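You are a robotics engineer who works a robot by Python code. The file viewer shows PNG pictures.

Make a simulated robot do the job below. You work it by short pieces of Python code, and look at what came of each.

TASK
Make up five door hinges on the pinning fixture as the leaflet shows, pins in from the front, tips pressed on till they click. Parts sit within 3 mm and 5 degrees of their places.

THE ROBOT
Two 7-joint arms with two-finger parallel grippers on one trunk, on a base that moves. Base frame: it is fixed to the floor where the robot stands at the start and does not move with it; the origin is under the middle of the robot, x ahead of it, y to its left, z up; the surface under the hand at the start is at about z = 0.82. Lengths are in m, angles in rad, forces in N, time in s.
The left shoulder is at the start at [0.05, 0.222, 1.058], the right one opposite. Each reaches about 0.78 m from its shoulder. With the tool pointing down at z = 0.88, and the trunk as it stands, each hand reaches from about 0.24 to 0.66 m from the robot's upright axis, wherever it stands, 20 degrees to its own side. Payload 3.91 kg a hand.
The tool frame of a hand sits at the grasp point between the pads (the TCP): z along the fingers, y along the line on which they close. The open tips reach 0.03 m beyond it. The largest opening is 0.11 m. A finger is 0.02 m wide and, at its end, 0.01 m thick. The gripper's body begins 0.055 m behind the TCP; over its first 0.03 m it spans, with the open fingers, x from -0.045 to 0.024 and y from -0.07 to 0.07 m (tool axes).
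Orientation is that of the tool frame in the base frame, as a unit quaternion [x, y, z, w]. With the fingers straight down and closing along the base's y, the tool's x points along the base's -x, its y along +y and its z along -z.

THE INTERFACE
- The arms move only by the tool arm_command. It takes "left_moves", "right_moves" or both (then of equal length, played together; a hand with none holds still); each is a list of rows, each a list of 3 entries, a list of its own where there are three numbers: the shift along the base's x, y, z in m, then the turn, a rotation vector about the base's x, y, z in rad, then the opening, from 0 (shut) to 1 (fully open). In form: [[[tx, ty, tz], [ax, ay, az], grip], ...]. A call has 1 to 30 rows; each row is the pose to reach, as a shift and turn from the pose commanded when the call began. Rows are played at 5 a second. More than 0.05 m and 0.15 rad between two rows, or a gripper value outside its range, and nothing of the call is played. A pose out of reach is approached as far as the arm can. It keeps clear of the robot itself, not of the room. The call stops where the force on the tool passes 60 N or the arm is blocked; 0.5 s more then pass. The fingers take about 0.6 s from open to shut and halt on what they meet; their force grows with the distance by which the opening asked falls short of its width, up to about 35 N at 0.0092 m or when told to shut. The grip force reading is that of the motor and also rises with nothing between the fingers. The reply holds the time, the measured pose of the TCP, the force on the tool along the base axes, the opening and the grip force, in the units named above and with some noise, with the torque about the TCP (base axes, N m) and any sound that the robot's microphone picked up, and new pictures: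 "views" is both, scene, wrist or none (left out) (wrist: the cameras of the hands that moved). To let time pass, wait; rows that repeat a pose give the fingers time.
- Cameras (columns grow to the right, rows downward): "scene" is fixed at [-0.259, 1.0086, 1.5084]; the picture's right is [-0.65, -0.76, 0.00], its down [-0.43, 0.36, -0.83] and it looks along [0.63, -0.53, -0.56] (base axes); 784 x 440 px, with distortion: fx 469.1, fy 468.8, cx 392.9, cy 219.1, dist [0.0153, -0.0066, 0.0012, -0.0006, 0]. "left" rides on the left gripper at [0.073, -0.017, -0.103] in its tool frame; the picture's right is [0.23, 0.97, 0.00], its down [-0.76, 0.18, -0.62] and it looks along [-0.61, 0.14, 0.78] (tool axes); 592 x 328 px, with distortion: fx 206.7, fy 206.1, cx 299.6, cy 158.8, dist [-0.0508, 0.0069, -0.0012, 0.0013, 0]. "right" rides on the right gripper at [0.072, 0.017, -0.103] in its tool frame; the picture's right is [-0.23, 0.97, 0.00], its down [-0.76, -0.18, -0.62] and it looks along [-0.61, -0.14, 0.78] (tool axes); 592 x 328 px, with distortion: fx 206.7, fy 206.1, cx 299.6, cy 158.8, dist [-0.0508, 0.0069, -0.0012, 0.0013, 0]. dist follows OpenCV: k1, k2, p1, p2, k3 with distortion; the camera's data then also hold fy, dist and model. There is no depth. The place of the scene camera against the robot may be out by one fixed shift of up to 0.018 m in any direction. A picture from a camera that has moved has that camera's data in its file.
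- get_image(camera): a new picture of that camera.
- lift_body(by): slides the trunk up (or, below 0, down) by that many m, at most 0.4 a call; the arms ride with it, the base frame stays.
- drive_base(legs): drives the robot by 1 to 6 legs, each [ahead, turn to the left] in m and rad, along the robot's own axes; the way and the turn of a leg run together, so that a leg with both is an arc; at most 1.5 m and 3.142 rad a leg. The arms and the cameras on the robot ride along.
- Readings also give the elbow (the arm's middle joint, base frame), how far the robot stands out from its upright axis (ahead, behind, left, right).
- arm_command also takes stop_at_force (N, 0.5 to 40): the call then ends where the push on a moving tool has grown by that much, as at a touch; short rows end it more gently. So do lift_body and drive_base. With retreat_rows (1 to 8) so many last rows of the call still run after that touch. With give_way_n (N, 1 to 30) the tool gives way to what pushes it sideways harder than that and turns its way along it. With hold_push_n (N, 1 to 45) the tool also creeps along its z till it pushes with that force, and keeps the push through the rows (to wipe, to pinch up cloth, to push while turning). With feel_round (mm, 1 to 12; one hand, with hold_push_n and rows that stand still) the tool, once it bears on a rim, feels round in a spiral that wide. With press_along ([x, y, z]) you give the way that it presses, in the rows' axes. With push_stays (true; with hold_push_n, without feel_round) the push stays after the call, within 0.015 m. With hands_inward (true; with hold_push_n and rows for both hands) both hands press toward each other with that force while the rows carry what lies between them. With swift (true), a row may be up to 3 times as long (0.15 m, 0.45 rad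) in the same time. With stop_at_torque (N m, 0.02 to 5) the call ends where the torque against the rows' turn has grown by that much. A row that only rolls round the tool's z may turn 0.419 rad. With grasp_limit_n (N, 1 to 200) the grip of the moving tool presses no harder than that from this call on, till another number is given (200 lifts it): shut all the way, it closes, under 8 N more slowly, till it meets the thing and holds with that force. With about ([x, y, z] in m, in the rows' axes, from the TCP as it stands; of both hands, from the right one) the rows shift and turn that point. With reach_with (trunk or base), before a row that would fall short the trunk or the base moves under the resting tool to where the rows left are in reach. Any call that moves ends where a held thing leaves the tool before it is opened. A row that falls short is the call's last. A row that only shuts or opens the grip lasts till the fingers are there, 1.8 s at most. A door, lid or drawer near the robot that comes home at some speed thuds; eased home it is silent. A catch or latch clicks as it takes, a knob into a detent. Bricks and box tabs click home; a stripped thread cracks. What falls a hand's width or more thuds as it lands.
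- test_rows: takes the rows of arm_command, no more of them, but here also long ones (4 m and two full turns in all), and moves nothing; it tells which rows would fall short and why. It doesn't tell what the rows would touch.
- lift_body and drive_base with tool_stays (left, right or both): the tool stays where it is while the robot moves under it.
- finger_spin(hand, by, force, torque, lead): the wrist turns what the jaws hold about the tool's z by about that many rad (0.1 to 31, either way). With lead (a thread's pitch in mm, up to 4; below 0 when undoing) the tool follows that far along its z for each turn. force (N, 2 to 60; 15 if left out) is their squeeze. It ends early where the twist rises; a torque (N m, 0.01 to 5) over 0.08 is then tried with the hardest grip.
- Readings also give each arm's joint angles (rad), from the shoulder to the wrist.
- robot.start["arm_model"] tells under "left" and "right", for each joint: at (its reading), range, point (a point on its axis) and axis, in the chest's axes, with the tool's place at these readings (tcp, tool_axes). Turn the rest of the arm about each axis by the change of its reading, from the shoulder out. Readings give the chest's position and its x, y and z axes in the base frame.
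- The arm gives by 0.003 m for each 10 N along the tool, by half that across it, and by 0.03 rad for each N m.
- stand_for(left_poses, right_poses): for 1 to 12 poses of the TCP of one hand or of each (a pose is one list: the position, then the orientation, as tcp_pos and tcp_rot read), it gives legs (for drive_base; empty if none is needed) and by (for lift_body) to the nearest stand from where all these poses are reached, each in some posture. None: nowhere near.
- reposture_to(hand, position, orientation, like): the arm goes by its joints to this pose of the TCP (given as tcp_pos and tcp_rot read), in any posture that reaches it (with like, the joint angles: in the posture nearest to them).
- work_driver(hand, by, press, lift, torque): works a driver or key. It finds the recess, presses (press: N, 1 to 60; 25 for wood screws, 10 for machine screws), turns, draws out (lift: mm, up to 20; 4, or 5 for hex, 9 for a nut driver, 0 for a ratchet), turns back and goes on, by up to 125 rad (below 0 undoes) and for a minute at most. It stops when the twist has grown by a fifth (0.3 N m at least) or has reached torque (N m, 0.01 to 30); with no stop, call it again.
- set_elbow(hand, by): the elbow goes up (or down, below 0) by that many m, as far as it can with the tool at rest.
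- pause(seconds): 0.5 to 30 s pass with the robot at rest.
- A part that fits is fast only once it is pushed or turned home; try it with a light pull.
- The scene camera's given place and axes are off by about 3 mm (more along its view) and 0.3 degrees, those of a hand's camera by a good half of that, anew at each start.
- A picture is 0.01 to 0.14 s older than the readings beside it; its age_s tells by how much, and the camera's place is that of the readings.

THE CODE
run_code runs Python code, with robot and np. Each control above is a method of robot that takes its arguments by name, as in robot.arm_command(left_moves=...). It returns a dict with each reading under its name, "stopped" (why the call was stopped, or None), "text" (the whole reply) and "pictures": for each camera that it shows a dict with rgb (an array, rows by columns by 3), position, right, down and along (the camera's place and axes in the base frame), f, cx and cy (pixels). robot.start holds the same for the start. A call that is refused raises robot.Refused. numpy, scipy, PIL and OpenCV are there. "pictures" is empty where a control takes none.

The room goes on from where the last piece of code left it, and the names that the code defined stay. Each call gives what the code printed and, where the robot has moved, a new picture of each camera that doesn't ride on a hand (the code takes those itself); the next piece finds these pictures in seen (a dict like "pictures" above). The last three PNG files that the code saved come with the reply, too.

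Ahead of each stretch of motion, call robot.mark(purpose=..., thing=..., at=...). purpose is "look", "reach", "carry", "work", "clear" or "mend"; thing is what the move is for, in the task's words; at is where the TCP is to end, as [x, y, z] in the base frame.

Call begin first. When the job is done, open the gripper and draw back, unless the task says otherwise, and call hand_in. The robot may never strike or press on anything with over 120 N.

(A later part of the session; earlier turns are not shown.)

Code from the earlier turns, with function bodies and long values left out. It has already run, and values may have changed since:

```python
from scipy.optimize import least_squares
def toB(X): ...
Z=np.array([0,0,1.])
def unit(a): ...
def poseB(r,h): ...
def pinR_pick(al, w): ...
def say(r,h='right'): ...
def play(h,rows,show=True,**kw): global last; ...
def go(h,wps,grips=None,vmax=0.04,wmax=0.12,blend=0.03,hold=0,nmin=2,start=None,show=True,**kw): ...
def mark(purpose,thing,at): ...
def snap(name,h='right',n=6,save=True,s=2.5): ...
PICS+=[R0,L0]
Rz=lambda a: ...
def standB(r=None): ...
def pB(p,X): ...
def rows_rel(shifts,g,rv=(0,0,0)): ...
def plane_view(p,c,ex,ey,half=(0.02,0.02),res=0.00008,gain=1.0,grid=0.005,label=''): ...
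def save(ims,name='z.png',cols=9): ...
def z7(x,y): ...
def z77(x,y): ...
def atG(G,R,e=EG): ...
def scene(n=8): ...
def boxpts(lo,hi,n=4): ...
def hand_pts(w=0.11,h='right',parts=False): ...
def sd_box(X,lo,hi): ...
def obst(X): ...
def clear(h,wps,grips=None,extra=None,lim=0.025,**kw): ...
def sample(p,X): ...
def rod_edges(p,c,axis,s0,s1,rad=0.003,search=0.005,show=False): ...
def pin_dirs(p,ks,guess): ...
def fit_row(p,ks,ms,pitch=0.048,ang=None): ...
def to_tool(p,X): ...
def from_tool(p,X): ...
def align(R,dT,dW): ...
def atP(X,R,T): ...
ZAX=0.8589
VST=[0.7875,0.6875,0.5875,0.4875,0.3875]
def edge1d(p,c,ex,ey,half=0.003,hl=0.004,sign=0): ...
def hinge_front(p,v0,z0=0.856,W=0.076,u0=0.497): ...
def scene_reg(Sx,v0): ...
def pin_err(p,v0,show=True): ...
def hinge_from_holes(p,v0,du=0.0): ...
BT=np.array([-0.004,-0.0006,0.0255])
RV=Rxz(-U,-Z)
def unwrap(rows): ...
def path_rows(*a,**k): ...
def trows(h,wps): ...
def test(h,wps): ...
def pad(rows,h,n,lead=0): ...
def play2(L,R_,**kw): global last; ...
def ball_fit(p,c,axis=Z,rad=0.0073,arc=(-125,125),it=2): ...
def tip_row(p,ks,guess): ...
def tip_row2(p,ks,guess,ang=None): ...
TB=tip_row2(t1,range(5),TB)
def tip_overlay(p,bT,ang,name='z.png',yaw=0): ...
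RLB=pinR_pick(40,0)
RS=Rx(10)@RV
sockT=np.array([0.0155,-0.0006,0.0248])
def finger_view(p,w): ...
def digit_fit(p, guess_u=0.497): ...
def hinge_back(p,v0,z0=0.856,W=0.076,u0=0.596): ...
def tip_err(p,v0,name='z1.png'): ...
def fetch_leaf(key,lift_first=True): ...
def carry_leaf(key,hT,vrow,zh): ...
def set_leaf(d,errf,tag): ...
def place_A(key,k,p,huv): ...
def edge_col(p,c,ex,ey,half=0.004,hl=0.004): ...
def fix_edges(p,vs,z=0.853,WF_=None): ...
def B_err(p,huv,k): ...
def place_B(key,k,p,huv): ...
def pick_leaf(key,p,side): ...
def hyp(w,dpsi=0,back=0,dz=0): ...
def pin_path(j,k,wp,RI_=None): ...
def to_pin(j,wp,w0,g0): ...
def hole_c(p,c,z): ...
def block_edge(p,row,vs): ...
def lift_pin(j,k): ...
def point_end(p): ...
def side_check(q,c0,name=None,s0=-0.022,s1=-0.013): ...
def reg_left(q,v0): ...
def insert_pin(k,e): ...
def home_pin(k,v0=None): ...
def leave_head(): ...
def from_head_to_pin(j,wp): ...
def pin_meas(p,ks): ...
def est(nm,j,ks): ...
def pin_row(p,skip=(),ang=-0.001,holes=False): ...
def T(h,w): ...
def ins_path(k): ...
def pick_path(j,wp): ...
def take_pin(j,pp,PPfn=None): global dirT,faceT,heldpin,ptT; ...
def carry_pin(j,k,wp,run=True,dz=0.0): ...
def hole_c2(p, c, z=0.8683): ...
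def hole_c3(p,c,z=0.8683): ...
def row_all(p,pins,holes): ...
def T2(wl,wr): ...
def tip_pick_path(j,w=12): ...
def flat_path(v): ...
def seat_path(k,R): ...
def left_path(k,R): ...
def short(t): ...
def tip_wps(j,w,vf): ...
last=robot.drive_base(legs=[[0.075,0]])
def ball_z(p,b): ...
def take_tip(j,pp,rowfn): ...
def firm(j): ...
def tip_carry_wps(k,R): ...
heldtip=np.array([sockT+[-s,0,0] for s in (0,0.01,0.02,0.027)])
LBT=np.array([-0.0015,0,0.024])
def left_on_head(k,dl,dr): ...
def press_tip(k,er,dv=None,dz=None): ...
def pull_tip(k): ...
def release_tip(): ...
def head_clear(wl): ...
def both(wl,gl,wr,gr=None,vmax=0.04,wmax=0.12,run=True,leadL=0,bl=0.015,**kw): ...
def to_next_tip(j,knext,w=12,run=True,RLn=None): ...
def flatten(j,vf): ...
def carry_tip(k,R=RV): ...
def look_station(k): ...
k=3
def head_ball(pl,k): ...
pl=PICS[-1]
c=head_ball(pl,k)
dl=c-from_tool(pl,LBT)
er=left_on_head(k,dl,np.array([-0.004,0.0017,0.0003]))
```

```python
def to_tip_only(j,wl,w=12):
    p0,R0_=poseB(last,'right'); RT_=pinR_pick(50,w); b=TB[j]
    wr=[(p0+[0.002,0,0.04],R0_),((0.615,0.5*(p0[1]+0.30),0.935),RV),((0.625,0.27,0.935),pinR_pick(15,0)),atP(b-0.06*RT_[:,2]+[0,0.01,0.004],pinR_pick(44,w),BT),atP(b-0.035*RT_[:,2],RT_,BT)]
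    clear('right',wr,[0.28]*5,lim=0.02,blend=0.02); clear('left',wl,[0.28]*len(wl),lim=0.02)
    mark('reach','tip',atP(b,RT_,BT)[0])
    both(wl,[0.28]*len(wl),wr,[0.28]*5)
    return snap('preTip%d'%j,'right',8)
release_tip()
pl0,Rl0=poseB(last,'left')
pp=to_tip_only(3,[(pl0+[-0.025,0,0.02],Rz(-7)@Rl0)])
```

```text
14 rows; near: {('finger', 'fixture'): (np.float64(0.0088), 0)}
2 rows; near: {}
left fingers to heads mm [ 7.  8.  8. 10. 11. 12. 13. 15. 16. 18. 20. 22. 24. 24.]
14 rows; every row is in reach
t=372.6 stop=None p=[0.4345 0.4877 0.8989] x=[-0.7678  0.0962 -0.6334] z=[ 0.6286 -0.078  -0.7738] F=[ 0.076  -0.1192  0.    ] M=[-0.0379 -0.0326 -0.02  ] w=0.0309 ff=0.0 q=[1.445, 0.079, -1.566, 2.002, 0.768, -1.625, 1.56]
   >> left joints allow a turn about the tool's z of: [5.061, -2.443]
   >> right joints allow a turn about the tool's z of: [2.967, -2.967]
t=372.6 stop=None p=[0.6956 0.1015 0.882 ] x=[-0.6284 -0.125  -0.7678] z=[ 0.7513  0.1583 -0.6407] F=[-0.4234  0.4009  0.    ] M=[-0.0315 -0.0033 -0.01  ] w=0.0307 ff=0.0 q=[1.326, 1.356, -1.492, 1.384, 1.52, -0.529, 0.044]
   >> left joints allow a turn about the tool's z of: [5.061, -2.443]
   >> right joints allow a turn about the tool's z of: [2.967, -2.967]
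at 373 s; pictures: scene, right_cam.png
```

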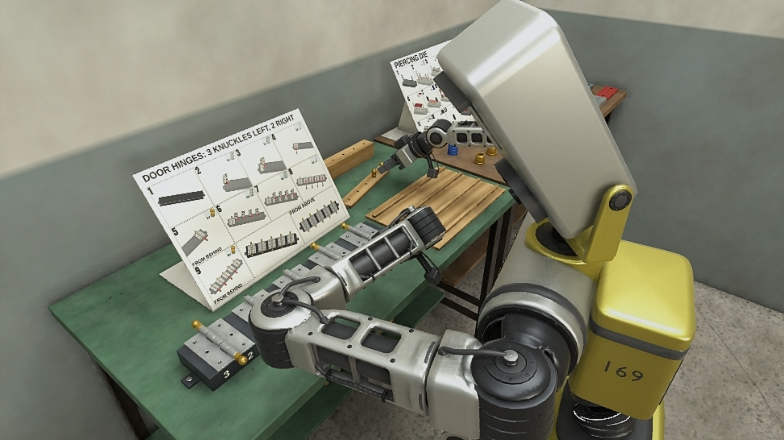

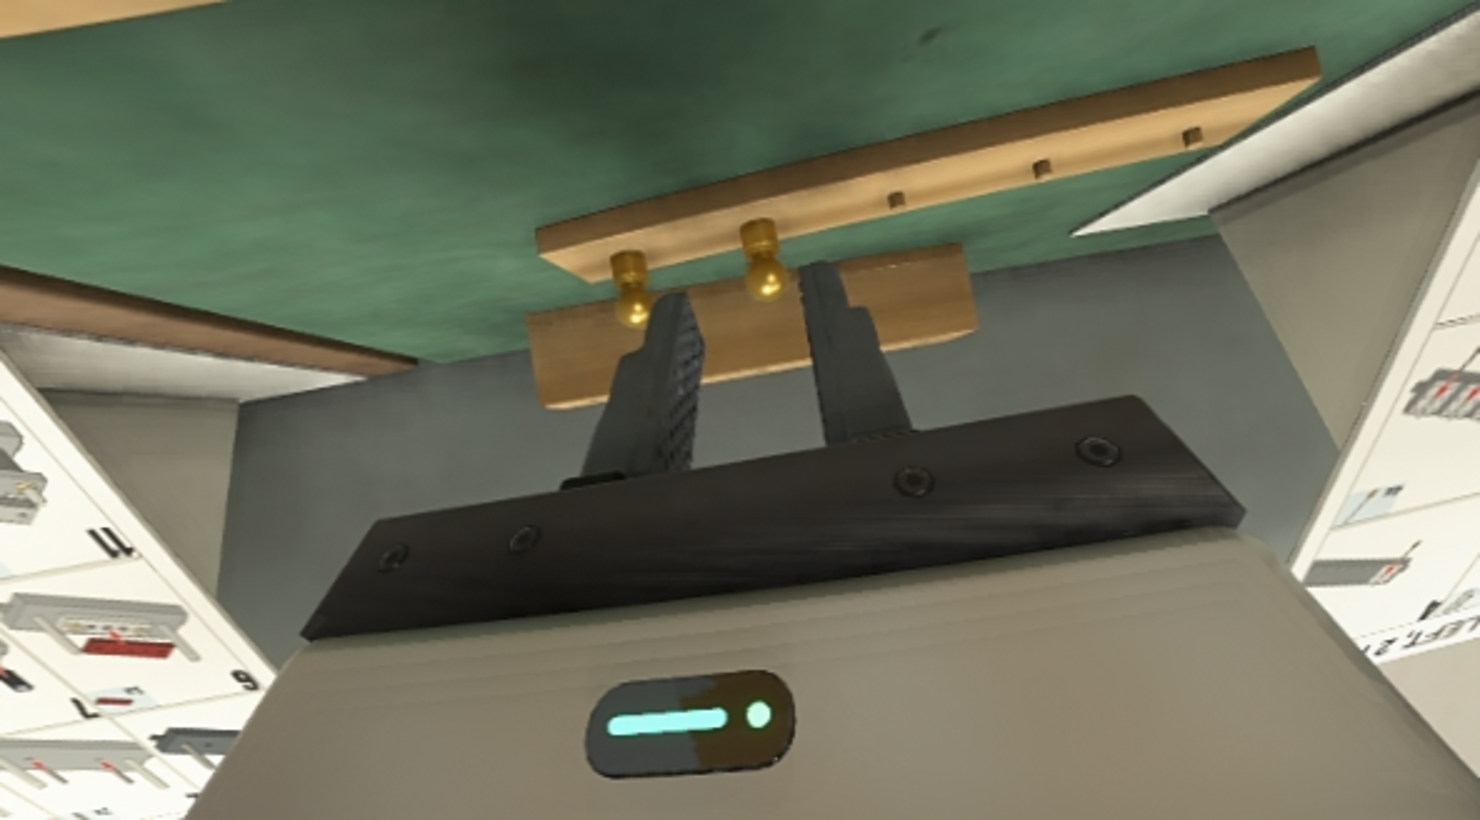

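```python
def peg_c(p,c):
    cc=np.r_[c[:2],0.830]; o=toB(p['position']); ray=unit(np.r_[(cc-o)[:2],0]); ex=np.cross(ray,Z)
    w=plane_view(p,cc,ex,Z,half=(0.009,0.0016),res=0.0002,grid=0).astype(float)[...,0]
    prof=w.mean(0); x=np.arange(len(prof)); bgm=(x<10)|(x>len(prof)-11)
    bg=np.polyval(np.polyfit(x[bgm],prof[bgm],1),x); a=np.clip(bg-prof,0,None); a=np.clip(a/a.max(),0.15,0.4)-0.15
    return cc+ex*((a*x).sum()/a.sum()*0.0002-0.009)
def tip_row3(p,tips,pegs,ang=0.193):
    ks=[];ms=[];wt=[]
    for k_ in list(tips)+list(pegs):
        uv=pB(p,np.r_[TB[k_][:2],0.83])[0]
        if not(15<uv[0]<577 and 8<uv[1]<300): continue
        m=rod_edges(p,np.r_[TB[k_][:2],0],Z,0.830,0.834,rad=0.0061,search=0.003)[0] if k_ in tips else peg_c(p,TB[k_])
        ks.append(k_); ms.append(m); wt.append(3 if k_ in tips else 1)
    ms=np.array(ms); o=toB(p['position'])[:2]; dd=ms[:,:2]-o; n=np.c_[-dd[:,1],dd[:,0]]/np.linalg.norm(dd,axis=1)[:,None]
    dr=np.array([np.sin(ang),-np.cos(ang)])*0.048
    s=least_squares(lambda x:((x+np.outer(ks,dr)-o)*n).sum(1)*1000*wt,[0.717,0.257]); print(ks,'row',s.x,s.fun/wt)
    return [np.r_[s.x+k_*dr,0.847] for k_ in range(5)]
PK={p['name']:p for p in PICS}
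for nm,tips,pegs in (('preTip2',[2,3,4],[0,1]),('atTip2',[2,3,4],[0,1]),('preTip3',[3,4],[0,1,2])):
    print(nm); tip_row3(PK[nm],tips,[]); tip_row3(PK[nm],tips[:1],pegs)
```

```text
preTip2
[2, 3, 4] row [0.7188 0.2571] [-0.0505  0.107  -0.0597]
[2, 0, 1] row [0.719  0.2571] [-0.0144 -0.1412  0.2618]
atTip2
[2, 3, 4] row [0.7183 0.2574] [-0.0291  0.0629 -0.0362]
[2, 0, 1] row [0.7177 0.2574] [-0.0097 -0.0974  0.1761]
preTip3
[3, 4] row [0.7186 0.2571] [0. 0.]
[3, 0, 1, 2] row [0.7183 0.2571] [-0.0168 -0.1426  0.0862  0.1915]
at 373 s; pictures: none, as the robot has not moved
```

```python
bT3=take_tip(3,pp,lambda p: tip_row3(p,[3,4],[1,2]))
```

```text
[3, 4, 1, 2] row [0.7186 0.2571] [-0.0026 -0.0025 -0.0725  0.1124]
shift [ 27.1475  10.6426 -23.0092]
t=374.7 stop=None p=[0.7248 0.1145 0.8613] x=[-0.6296 -0.1277 -0.7663] z=[ 0.75    0.1575 -0.6424] F=[-0.1737  0.1408  0.1   ] M=[0.0119 0.0076 0.03  ] w=0.0307 ff=0.1 q=[1.351, 1.236, -1.567, 1.243, 1.573, -0.48, 0.0]
   >> right joints allow a turn about the tool's z of: [2.967, -2.967]
[3, 4, 1, 2] row [0.7186 0.2575] [-0.0086  0.0018 -0.0541  0.1125]
ball in tool [-0.003  -0.0014  0.0248] err [ 1.0416 -0.8277 -0.7388]
t=377.1 stop=None p=[0.7248 0.1146 0.8612] x=[-0.6296 -0.1277 -0.7663] z=[ 0.75    0.1575 -0.6424] F=[ 0.1849 -0.553  -0.9   ] M=[-0.0119 -0.0076 -0.03  ] w=0.0136 ff=9.0 q=[1.349, 1.236, -1.566, 1.243, 1.571, -0.482, 0.002]
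   >> right joints allow a turn about the tool's z of: [2.967, -2.967]
bT [-0.003  -0.0006  0.0248]
at 377 s; pictures: scene, z.png
```

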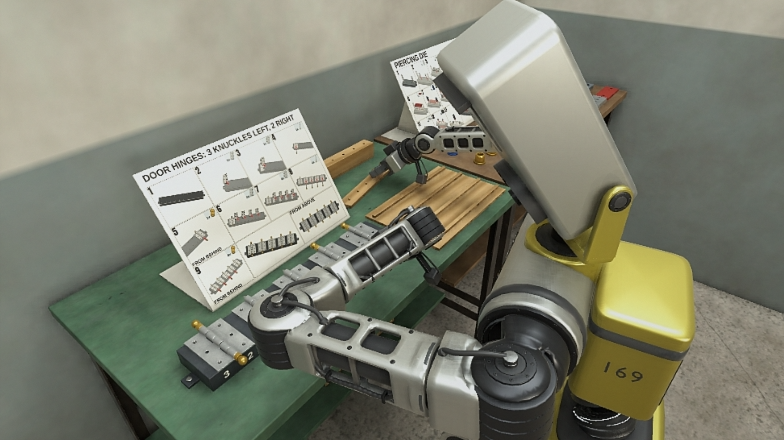

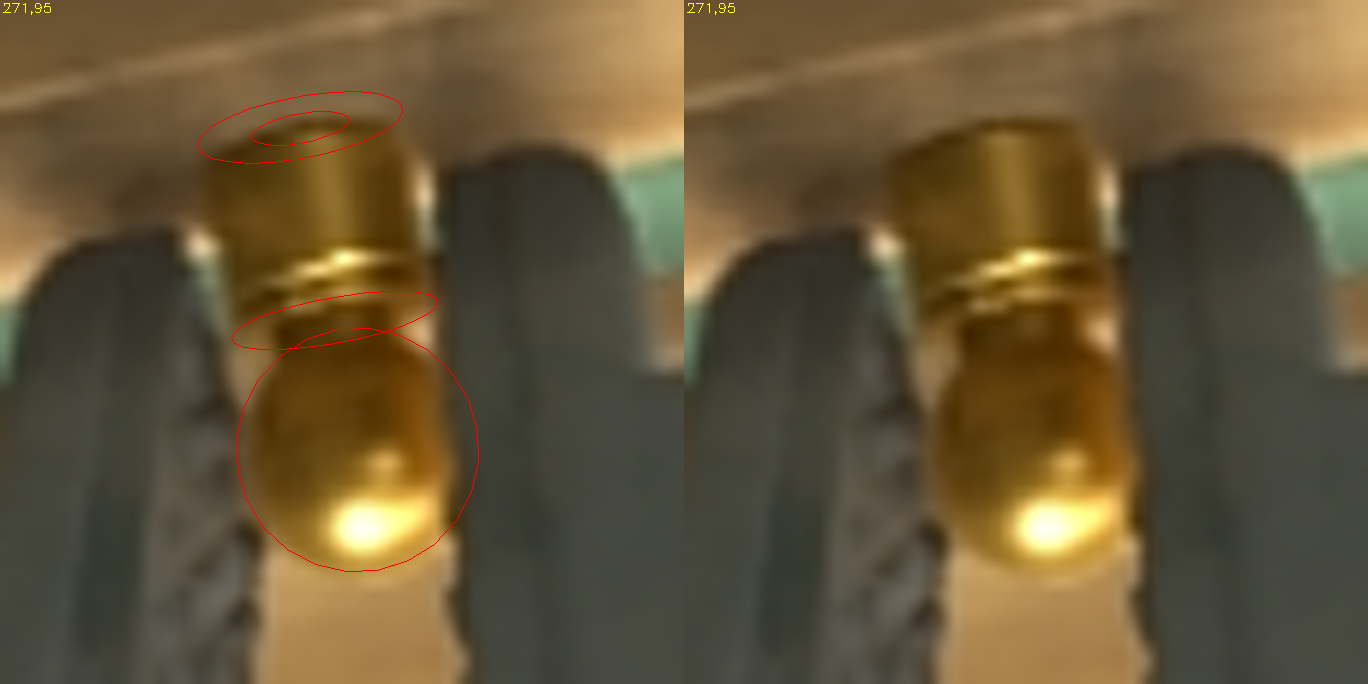

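```python
flatten(3,0.17)
```

```text
10 rows; near: {}
t=379.5 stop=None p=[0.656  0.1709 0.8674] x=[-1.      0.0013 -0.0022] z=[ 0.0022  0.0018 -1.    ] F=[-0.3465 -0.6403  0.5   ] M=[0.026 0.025 0.   ] w=0.0136 ff=9.4 q=[1.606, 0.918, -1.676, 0.997, 1.632, -1.515, 0.274]
   >> right joints allow a turn about the tool's z of: [2.618, -3.142]
dz -0.01964719003009134
t=381.7 stop=stopped in row 8 (right hand): the force on the tool changed by as much as was asked; the commanded pose now lies on the row's line, as far along as the tool got p=[0.6739 0.1704 0.8501] x=[-1.      0.0013 -0.0024] z=[ 0.0024  0.0038 -1.    ] F=[-0.5002  1.4421 -0.1   ] M=[ 0.0098 -0.0022  0.02  ] w=0.0136 ff=9.3 q=[1.559, 0.833, -1.665, 0.838, 1.635, -1.487, 0.202]
   >> right joints allow a turn about the tool's z of: [2.793, -3.142]
   >> stopped in row 8 (right hand): the force on the tool changed by as much as was asked; the commanded pose now lies on the row's line, as far along as the tool got
at 382 s; pictures: scene, z.png
```

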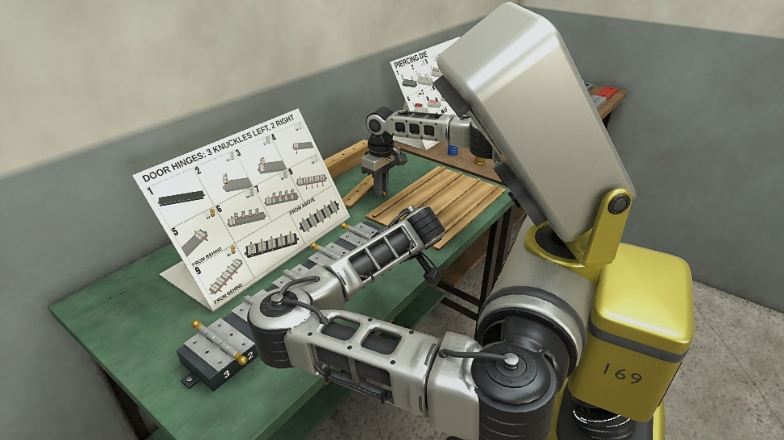

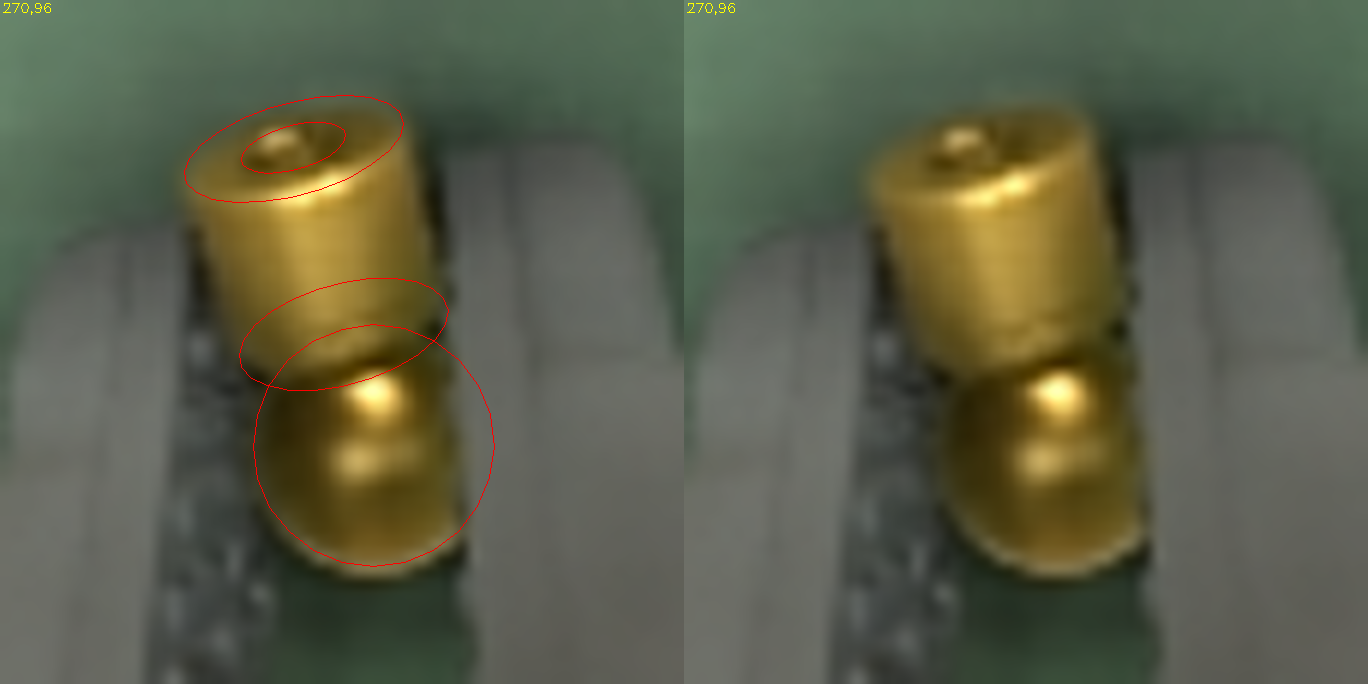

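```python
play('right',rows_rel([(0,0,0)]*2,0.0),grasp_limit_n=200); assert 0.0115<last['right_width']<0.0135
k=2; mark('carry','tip',atP((0.596,VST[k],ZAX),RV,sockT)[0])
p0,R0_=poseB(last,'right')
w=[(p0+[0,0,0.03],R0_),((0.582,0.23,0.925),Rz(-10)@RV)]
clear('right',w,extra=heldtip,lim=0.02,blend=0.015)
go('right',w,blend=0.015)
last=robot.drive_base(legs=[[0,np.radians(14)]]); print(last['stopped'],standB()); say(last,'right'); say(last,'left')
assert not last['stopped']
wr=[atP((0.615,VST[k]-0.035,0.895),RV,sockT),atP((0.615,VST[k],0.885),RV,sockT),atP((0.6115,VST[k],ZAX),RV,sockT)]
wl=[atG((0.448,VST[k],0.878),RLB),atG((0.462,VST[k],ZAX+0.006),RLB)]
clear('right',wr,extra=heldtip,lim=0.022,blend=0.02)
both(wl,[0.28]*2,wr)
er,dl=look_station(k)
```

```text
t=382.2 stop=None p=[0.6747 0.1701 0.8497] x=[-1.      0.0013 -0.0022] z=[ 0.0022  0.0018 -1.    ] F=[-0.1841 -0.3689  0.3   ] M=[ 0.0076 -0.0119  0.04  ] w=0.0129 ff=34.8 q=[1.559, 0.829, -1.663, 0.831, 1.635, -1.487, 0.199]
   >> right joints allow a turn about the tool's z of: [2.793, -3.142]
6 rows; near: {('finger', 'table'): (np.float64(0.0144), 0), ('held', 'table'): (np.float64(0.0196), 0)}
t=384.0 stop=None p=[0.5824 0.2291 0.9267] x=[-0.986   0.167   0.0019] z=[-0.0016  0.0023 -1.    ] F=[ 0.5098 -0.0104  0.4   ] M=[0.001 0.051 0.   ] w=0.0128 ff=34.7 q=[1.709, 1.082, -1.609, 1.517, 1.632, -1.655, 0.805]
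   >> right joints allow a turn about the tool's z of: [2.094, -3.665]
None [ 0.0434  0.503  25.624 ]
t=385.4 stop=None p=[0.6316 0.3687 0.9266] x=[-0.9972 -0.0753 -0.0003] z=[ 0.0001  0.002  -1.    ] F=[ 0.3249  0.5426 -0.7   ] M=[-0.025  0.026  0.   ] w=0.0128 ff=34.7 q=[1.707, 1.082, -1.611, 1.518, 1.63, -1.653, 0.803]
t=385.4 stop=None p=[0.4258 0.583  0.8988] x=[-0.7675 -0.0918 -0.6344] z=[ 0.6298  0.0765 -0.773 ] F=[ 0.4562 -0.7155 -0.4   ] M=[-0.0184 -0.0369  0.02  ] w=0.0309 ff=0.0 q=[1.463, 0.08, -1.571, 2.004, 0.782, -1.618, 1.569]
9 rows; near: {('held', 'fixture'): (np.float64(0.0165), 8)}
left fingers to heads mm [29. 28. 26. 25. 22. 18. 13. 11. 10.]
9 rows; every row is in reach
t=387.7 stop=None p=[0.4475 0.5879 0.8823] x=[-0.7671 -0.001  -0.6415] z=[ 0.6415  0.0024 -0.7671] F=[-0.2713  0.1625 -0.3   ] M=[0.0162 0.0271 0.02  ] w=0.0309 ff=0.1 q=[1.438, 0.131, -1.599, 1.953, 0.745, -1.456, 1.419]
   >> left joints allow a turn about the tool's z of: [4.363, -2.443]
   >> right joints allow a turn about the tool's z of: [1.92, -4.014]
t=387.7 stop=None p=[0.6275 0.5883 0.8813] x=[-1.     -0.0027 -0.0042] z=[ 0.0042  0.0016 -1.    ] F=[-0.6939 -0.3586 -0.1   ] M=[-0.0228  0.0358 -0.03  ] w=0.0128 ff=34.7 q=[1.592, 0.457, -1.604, 1.131, 1.595, -1.553, 1.115]
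   >> left joints allow a turn about the tool's z of: [4.363, -2.443]
   >> right joints allow a turn about the tool's z of: [1.92, -4.014]
back [0.5932 0.5868 0.8582] ERR [-16.9824   1.1224   2.0515]
scales [1.0165 1.016 ] face 0.4943 ball [0.4753 0.5904 0.8593] r 7.32 fit 0.65 inTool [-0.007   0.0017  0.036 ]
dl [11.9081  1.7766 -5.7264]
at 388 s; pictures: scene, left_cam.png, z1.png, ball.png
```

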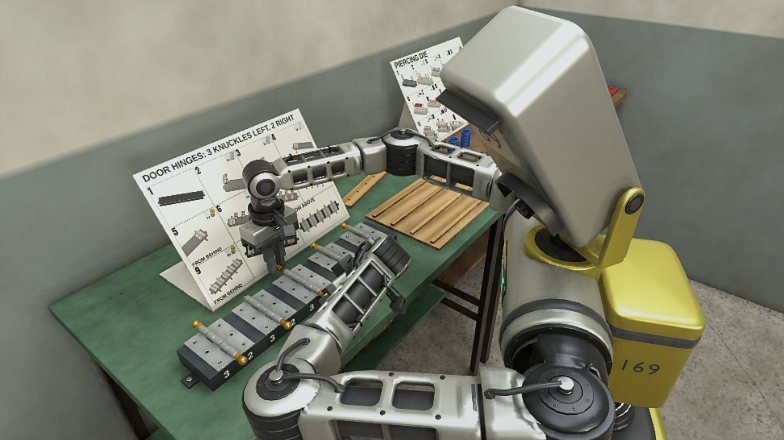

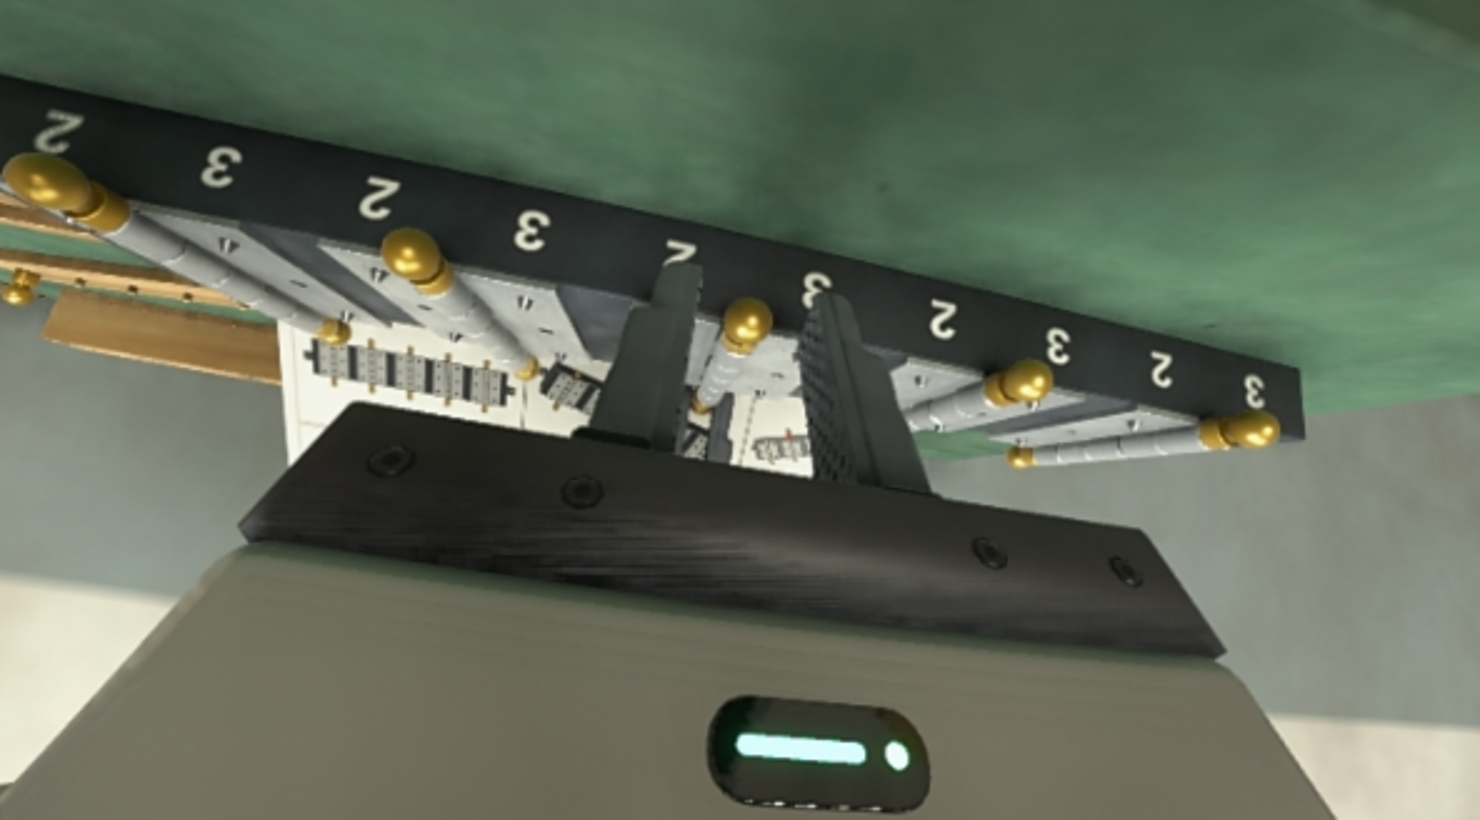

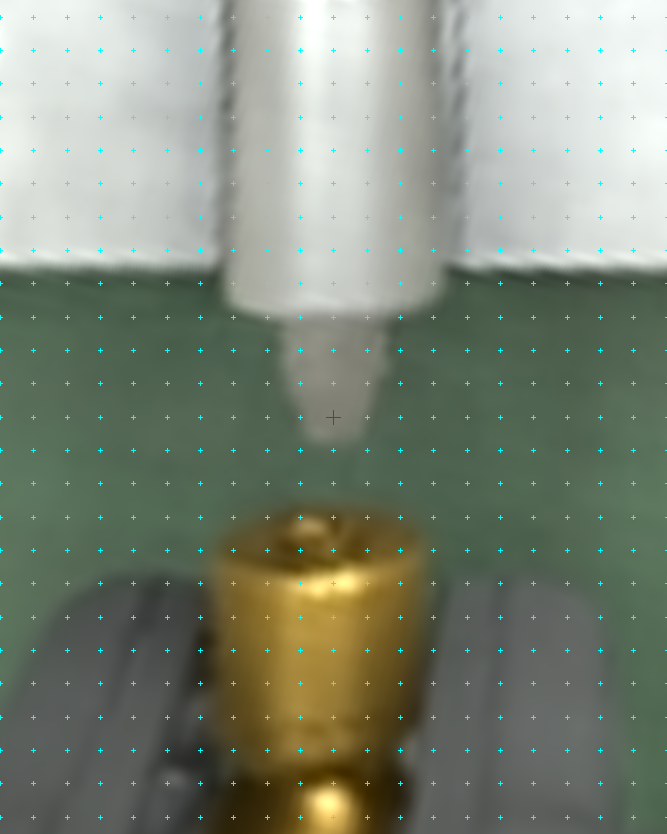

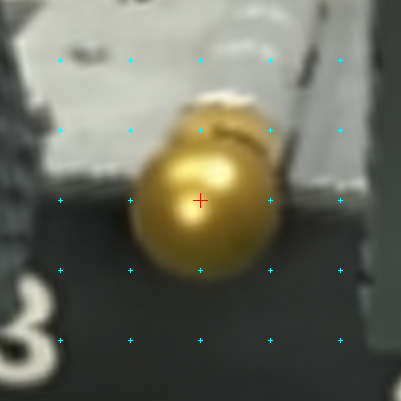

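```python
dl[1]-=0.0006
er=left_on_head(k,dl,np.array([-0.0025,0.0006,0.0008]))
```

```text
t=389.7 stop=None p=[0.4603 0.5888 0.8768] x=[-0.7671 -0.001  -0.6415] z=[ 0.6415  0.0024 -0.7671] F=[-0.7275  0.8779 -0.1   ] M=[ 0.0195 -0.0043 -0.02  ] w=0.0128 ff=35.7 q=[1.428, 0.122, -1.604, 1.901, 0.737, -1.424, 1.393]
   >> left joints allow a turn about the tool's z of: [4.189, -2.443]
   >> right joints allow a turn about the tool's z of: [1.92, -4.014]
t=389.7 stop=None p=[0.6251 0.5872 0.883 ] x=[-1.     -0.0027 -0.0042] z=[ 0.0042  0.0016 -1.    ] F=[ 0.7811 -0.1728 -0.6   ] M=[ 0.0293 -0.0065  0.    ] w=0.0128 ff=34.8 q=[1.595, 0.464, -1.602, 1.147, 1.597, -1.559, 1.124]
   >> left joints allow a turn about the tool's z of: [4.189, -2.443]
   >> right joints allow a turn about the tool's z of: [1.92, -4.014]
back [0.5949 0.5874 0.8591] ERR [-14.7138   1.7714   0.1532]
at 390 s; pictures: scene, z1.png, Lat.png
```

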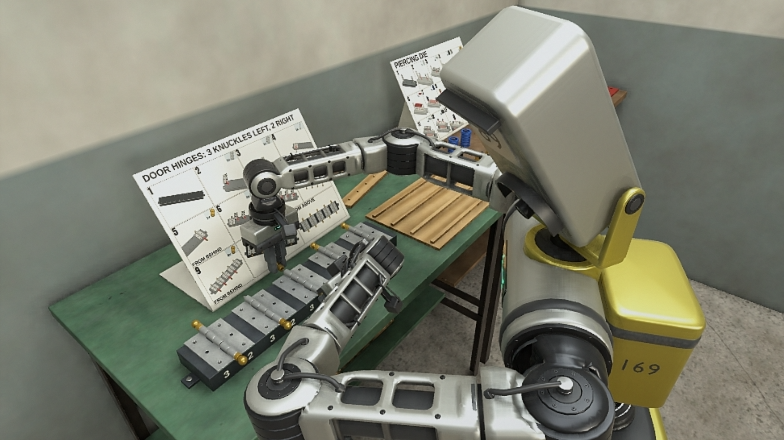

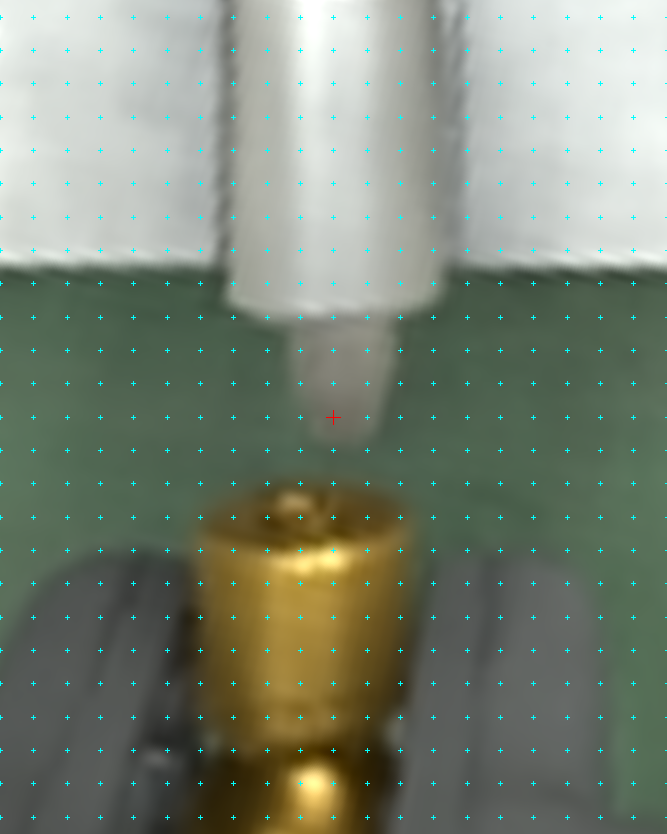

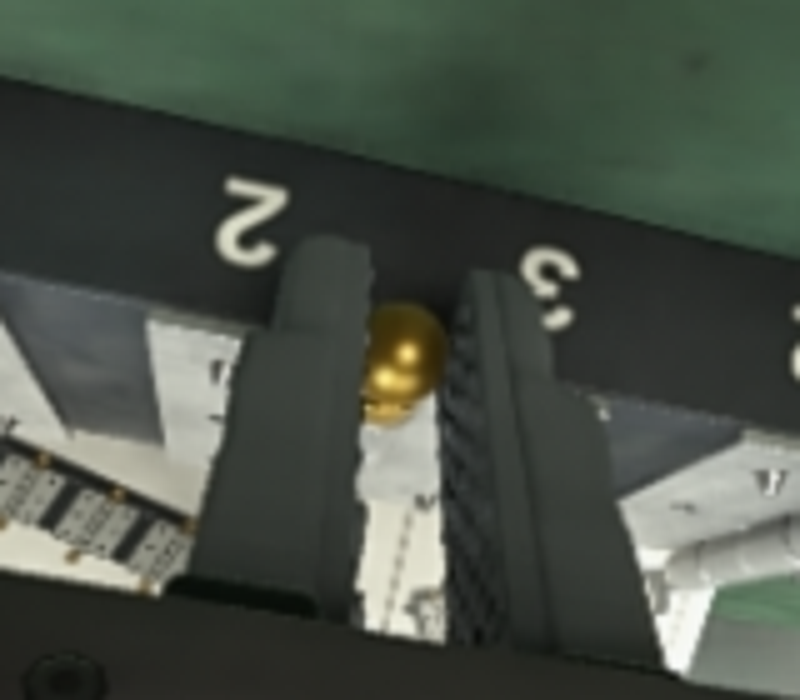

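```python
def press_tip(k,er,dv=None,dz=None):
    dv=er[1]*0.8 if dv is None else dv; dz=er[2]*0.6 if dz is None else dz
    mark('work','tip',poseB(last,'right')[0]+[er[0],0,0])
    r=play('left',rows_rel([(0.003,0,0),(0.006,0,0),(0.008,0,0),(0.008,0,0)],0.0))
    tot=-er[0]+0.007; n=int(np.ceil(tot/0.002))
    rows=rows_rel([(-0.0007,dv,dz)]+[(-tot*i/n,dv,dz) for i in range(1,n+1)],0.0)
    r=play('right',rows,stop_at_force=11)
    say(r,'left'); print([l for l in r['text'].split('\n') if 'heard' in l or 'sound' in l])
    pr=snap('onTip_%d'%k,'right',8,save=False); return tip_err(pr,VST[k])
e2=press_tip(k,er,dv=0.0019,dz=0.0)
```

```text
t=390.6 stop=None p=[0.4606 0.5886 0.8778] x=[-0.7728  0.0027 -0.6347] z=[ 0.6347 -0.0002 -0.7728] F=[-13.526    0.4326   1.2   ] M=[0.015  0.1605 0.    ] w=0.013 ff=35.1 q=[1.428, 0.115, -1.599, 1.883, 0.752, -1.419, 1.377]
   >> left joints allow a turn about the tool's z of: [4.189, -2.618]
t=393.3 stop=stopped in row 11 (right hand): the force on the tool changed by as much as was asked; the commanded pose now lies on the row's line, as far along as the tool got p=[0.6106 0.5894 0.8839] x=[-1.     -0.0046 -0.002 ] z=[ 0.002  -0.0002 -1.    ] F=[ 0.3906 -0.0864  0.4   ] M=[-0.0271  0.0162  0.    ] w=0.0128 ff=35.1 q=[1.618, 0.48, -1.632, 1.215, 1.623, -1.545, 1.175]
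   >> right joints allow a turn about the tool's z of: [1.745, -4.189]
   >> heard: snap
   >> stopped in row 11 (right hand): the force on the tool changed by as much as was asked; the commanded pose now lies on the row's line, as far along as the tool got
t=393.3 stop=stopped in row 11 (right hand): the force on the tool changed by as much as was asked; the commanded pose now lies on the row's line, as far along as the tool got p=[0.4617 0.588  0.8763] x=[-0.7727  0.0034 -0.6348] z=[ 0.6348  0.0017 -0.7727] F=[-0.076   0.1192  0.6   ] M=[-0.0141 -0.0174  0.    ] w=0.0126 ff=35.0 q=[1.429, 0.117, -1.595, 1.887, 0.754, -1.422, 1.374]
   >> right joints allow a turn about the tool's z of: [1.745, -4.189]
   >> heard: snap
   >> stopped in row 11 (right hand): the force on the tool changed by as much as was asked; the commanded pose now lies on the row's line, as far along as the tool got
['heard: snap']
back [0.5947 0.5875 0.8583] ERR [-1.6289 -0.175   0.2013]
at 393 s; pictures: scene, z1.png
```

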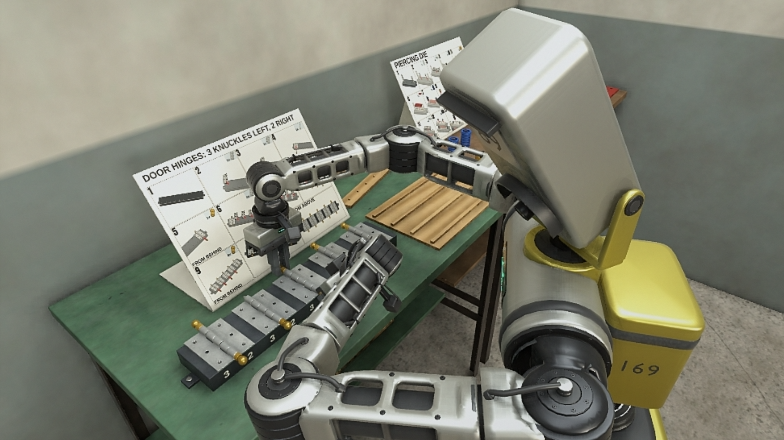

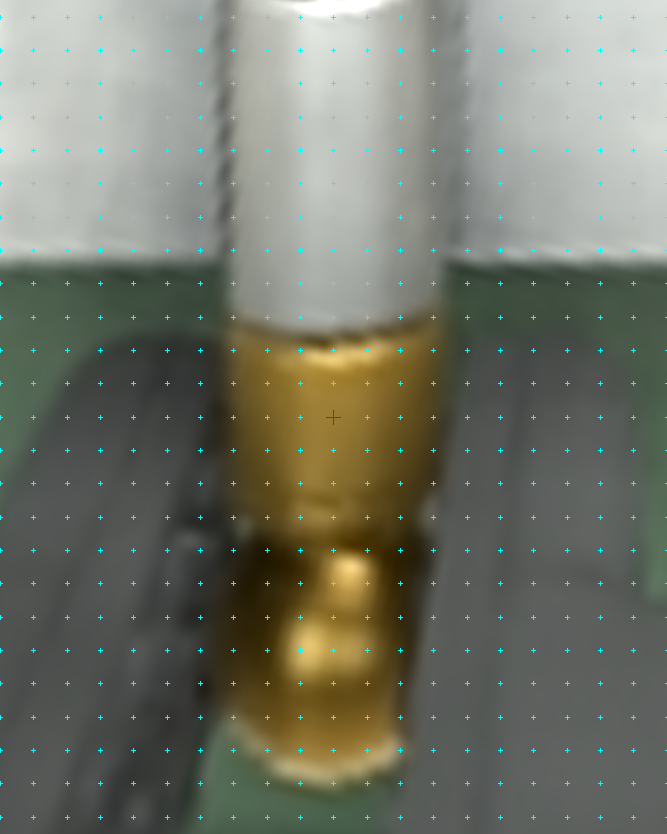

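```python
e3=pull_tip(k)
```

```text
t=394.9 stop=None p=[0.4565 0.5895 0.8798] x=[-0.7715  0.0033 -0.6363] z=[ 0.6363  0.0015 -0.7715] F=[-0.7483 -0.1417  0.2   ] M=[ 0.0098 -0.0022 -0.01  ] w=0.0308 ff=0.1 q=[1.431, 0.122, -1.592, 1.904, 0.756, -1.435, 1.381]
   >> left joints allow a turn about the tool's z of: [4.538, -2.443]
   >> right joints allow a turn about the tool's z of: [1.745, -4.014]
t=394.9 stop=None p=[0.6115 0.5905 0.8832] x=[-0.9999 -0.0086  0.0079] z=[-0.008   0.0008 -1.    ] F=[-8.3512 -0.7125 -0.5   ] M=[-0.0338  0.1713  0.04  ] w=0.0128 ff=34.9 q=[1.614, 0.471, -1.632, 1.196, 1.628, -1.55, 1.159]
   >> left joints allow a turn about the tool's z of: [4.538, -2.443]
   >> right joints allow a turn about the tool's z of: [1.745, -4.014]
back [0.5941 0.5877 0.8596] ERR [-1.7513 -0.7598  0.6916]
at 395 s; pictures: scene, z1.png
```

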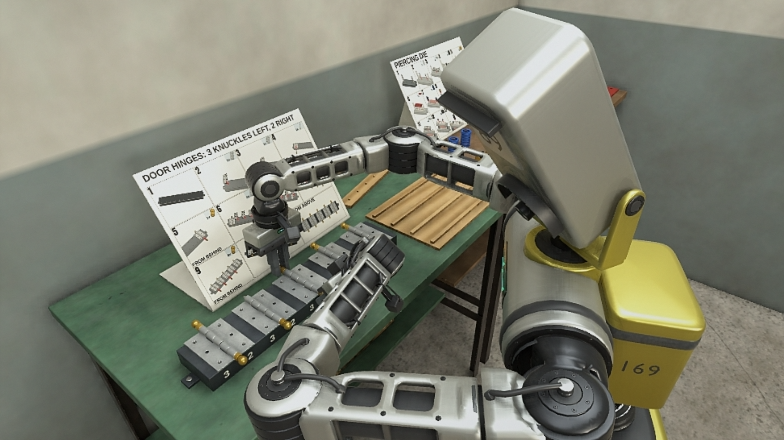

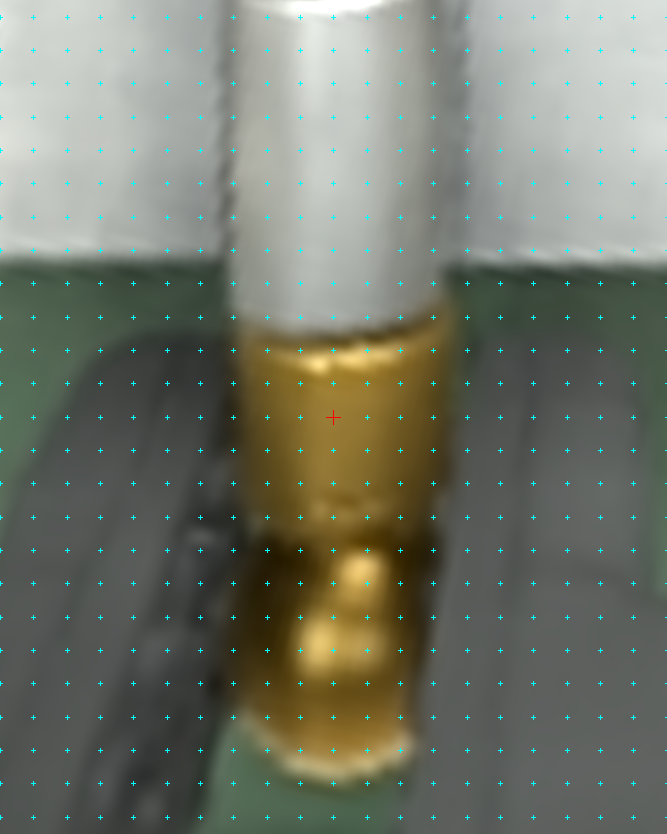

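```python
release_tip()
pl0,Rl0=poseB(last,'left')
pp=to_tip_only(4,[(pl0+[-0.027,0,0.018],Rl0),atG((0.443,VST[1]-0.008,0.880),RLB),atG((0.462,VST[1],ZAX+0.006),RLB)])
```

```text
18 rows; near: {('finger', 'fixture'): (np.float64(0.009), 0)}
6 rows; near: {('finger', 'fixture'): (np.float64(0.0192), 5)}
left fingers to heads mm [ 7. 10. 15. 20. 22. 23. 23. 24. 28. 29. 25. 23. 23. 20. 16. 12. 10. 10.]
18 rows; every row is in reach
t=399.4 stop=None p=[0.4492 0.6869 0.8816] x=[-0.7661  0.0013 -0.6427] z=[ 0.6427 -0.0029 -0.7661] F=[-0.1625 -0.2713 -0.5   ] M=[0.0162 0.0271 0.01  ] w=0.0308 ff=0.1 q=[1.442, 0.452, -1.58, 2.051, 0.784, -1.304, 1.244]
   >> left joints allow a turn about the tool's z of: [5.236, -2.793]
   >> right joints allow a turn about the tool's z of: [3.316, -2.618]
t=399.4 stop=None p=[0.7083 0.0579 0.883 ] x=[-0.6277 -0.1359 -0.7665] z=[ 0.7489  0.1635 -0.6422] F=[-0.7915 -0.3369 -0.1   ] M=[ 0.0119  0.0076 -0.01  ] w=0.0309 ff=0.1 q=[1.73, 1.751, -1.895, 1.33, 1.855, -0.553, -0.354]
   >> left joints allow a turn about the tool's z of: [5.236, -2.793]
   >> right joints allow a turn about the tool's z of: [3.316, -2.618]
at 399 s; pictures: scene, right_cam.png
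```

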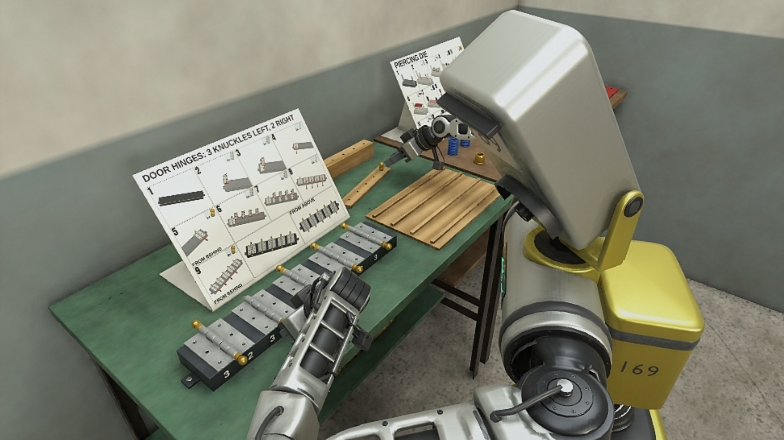

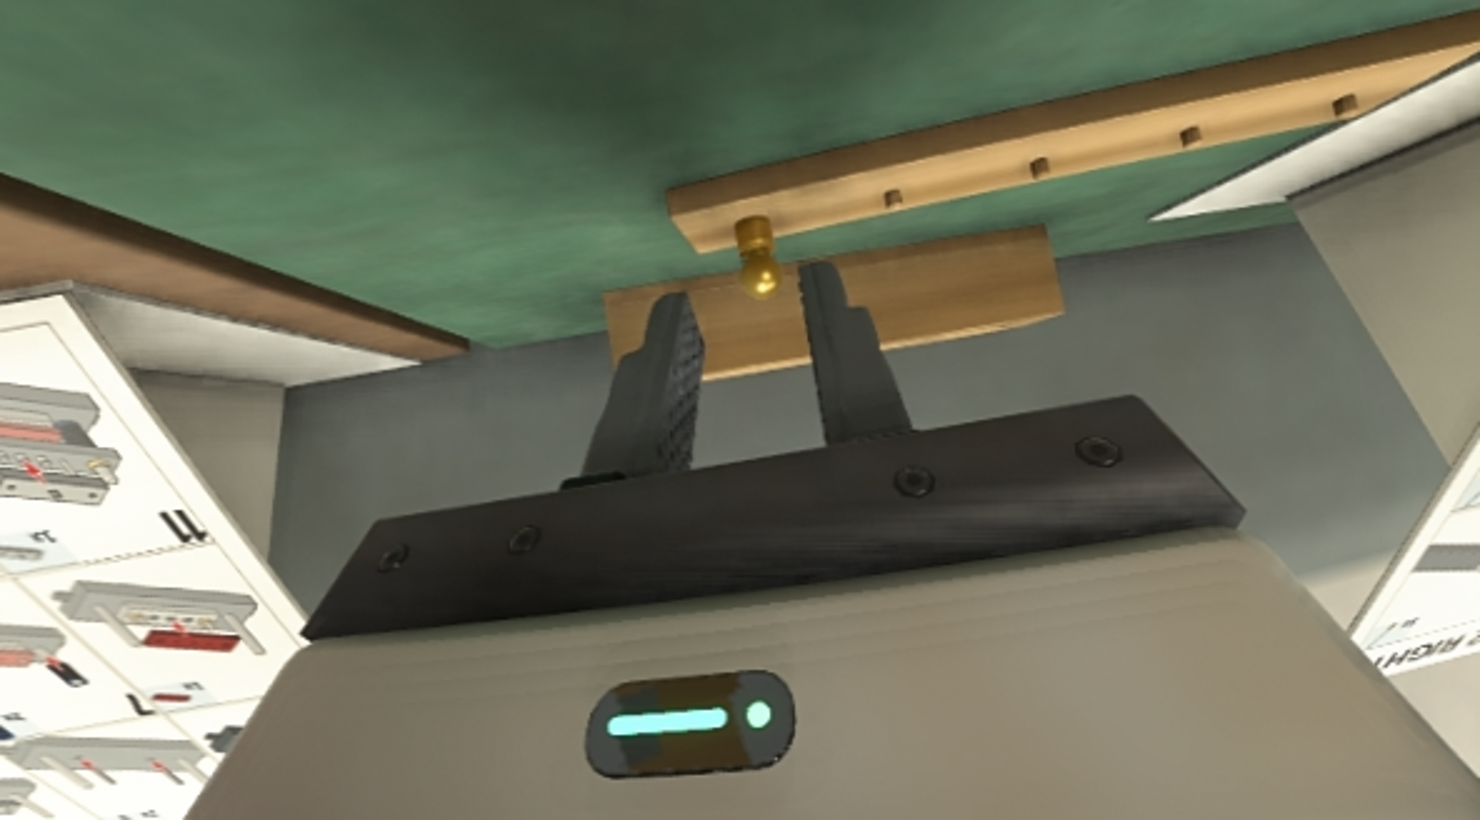

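```python
print('elbow',toB(last['right_elbow']))
bT4=take_tip(4,pp,lambda p: tip_row3(p,[4],[1,2,3]))
```

```text
elbow [0.2807 0.0388 1.0533]
[4, 1, 2, 3] row [0.7198 0.2583] [-0.0126 -0.1703  0.1767  0.0919]
shift [ 25.2559   8.7755 -23.6938]
t=401.4 stop=None p=[0.7324 0.0671 0.8593] x=[-0.6302 -0.1357 -0.7645] z=[ 0.7478  0.159  -0.6446] F=[-0.5098  0.0104  0.7   ] M=[-0.0119 -0.0076 -0.01  ] w=0.0309 ff=0.1 q=[1.702, 1.634, -1.988, 1.216, 2.009, -0.463, -0.438]
   >> right joints allow a turn about the tool's z of: [3.491, -2.443]
[4, 1, 2, 3] row [0.7185 0.2585] [-0.0165 -0.1149  0.0305  0.2128]
ball in tool [-0.0042 -0.0012  0.025 ] err [-0.2201 -0.5658 -0.4587]
t=403.6 stop=None p=[0.732  0.0667 0.8594] x=[-0.6302 -0.1357 -0.7645] z=[ 0.7478  0.159  -0.6446] F=[ 0.2497 -0.2601 -0.6   ] M=[ 0.0076 -0.0119  0.01  ] w=0.0134 ff=9.0 q=[1.7, 1.637, -1.986, 1.216, 2.009, -0.461, -0.438]
   >> right joints allow a turn about the tool's z of: [3.491, -2.443]
bT [-0.0042 -0.0006  0.025 ]
at 404 s; pictures: scene, z.png
```

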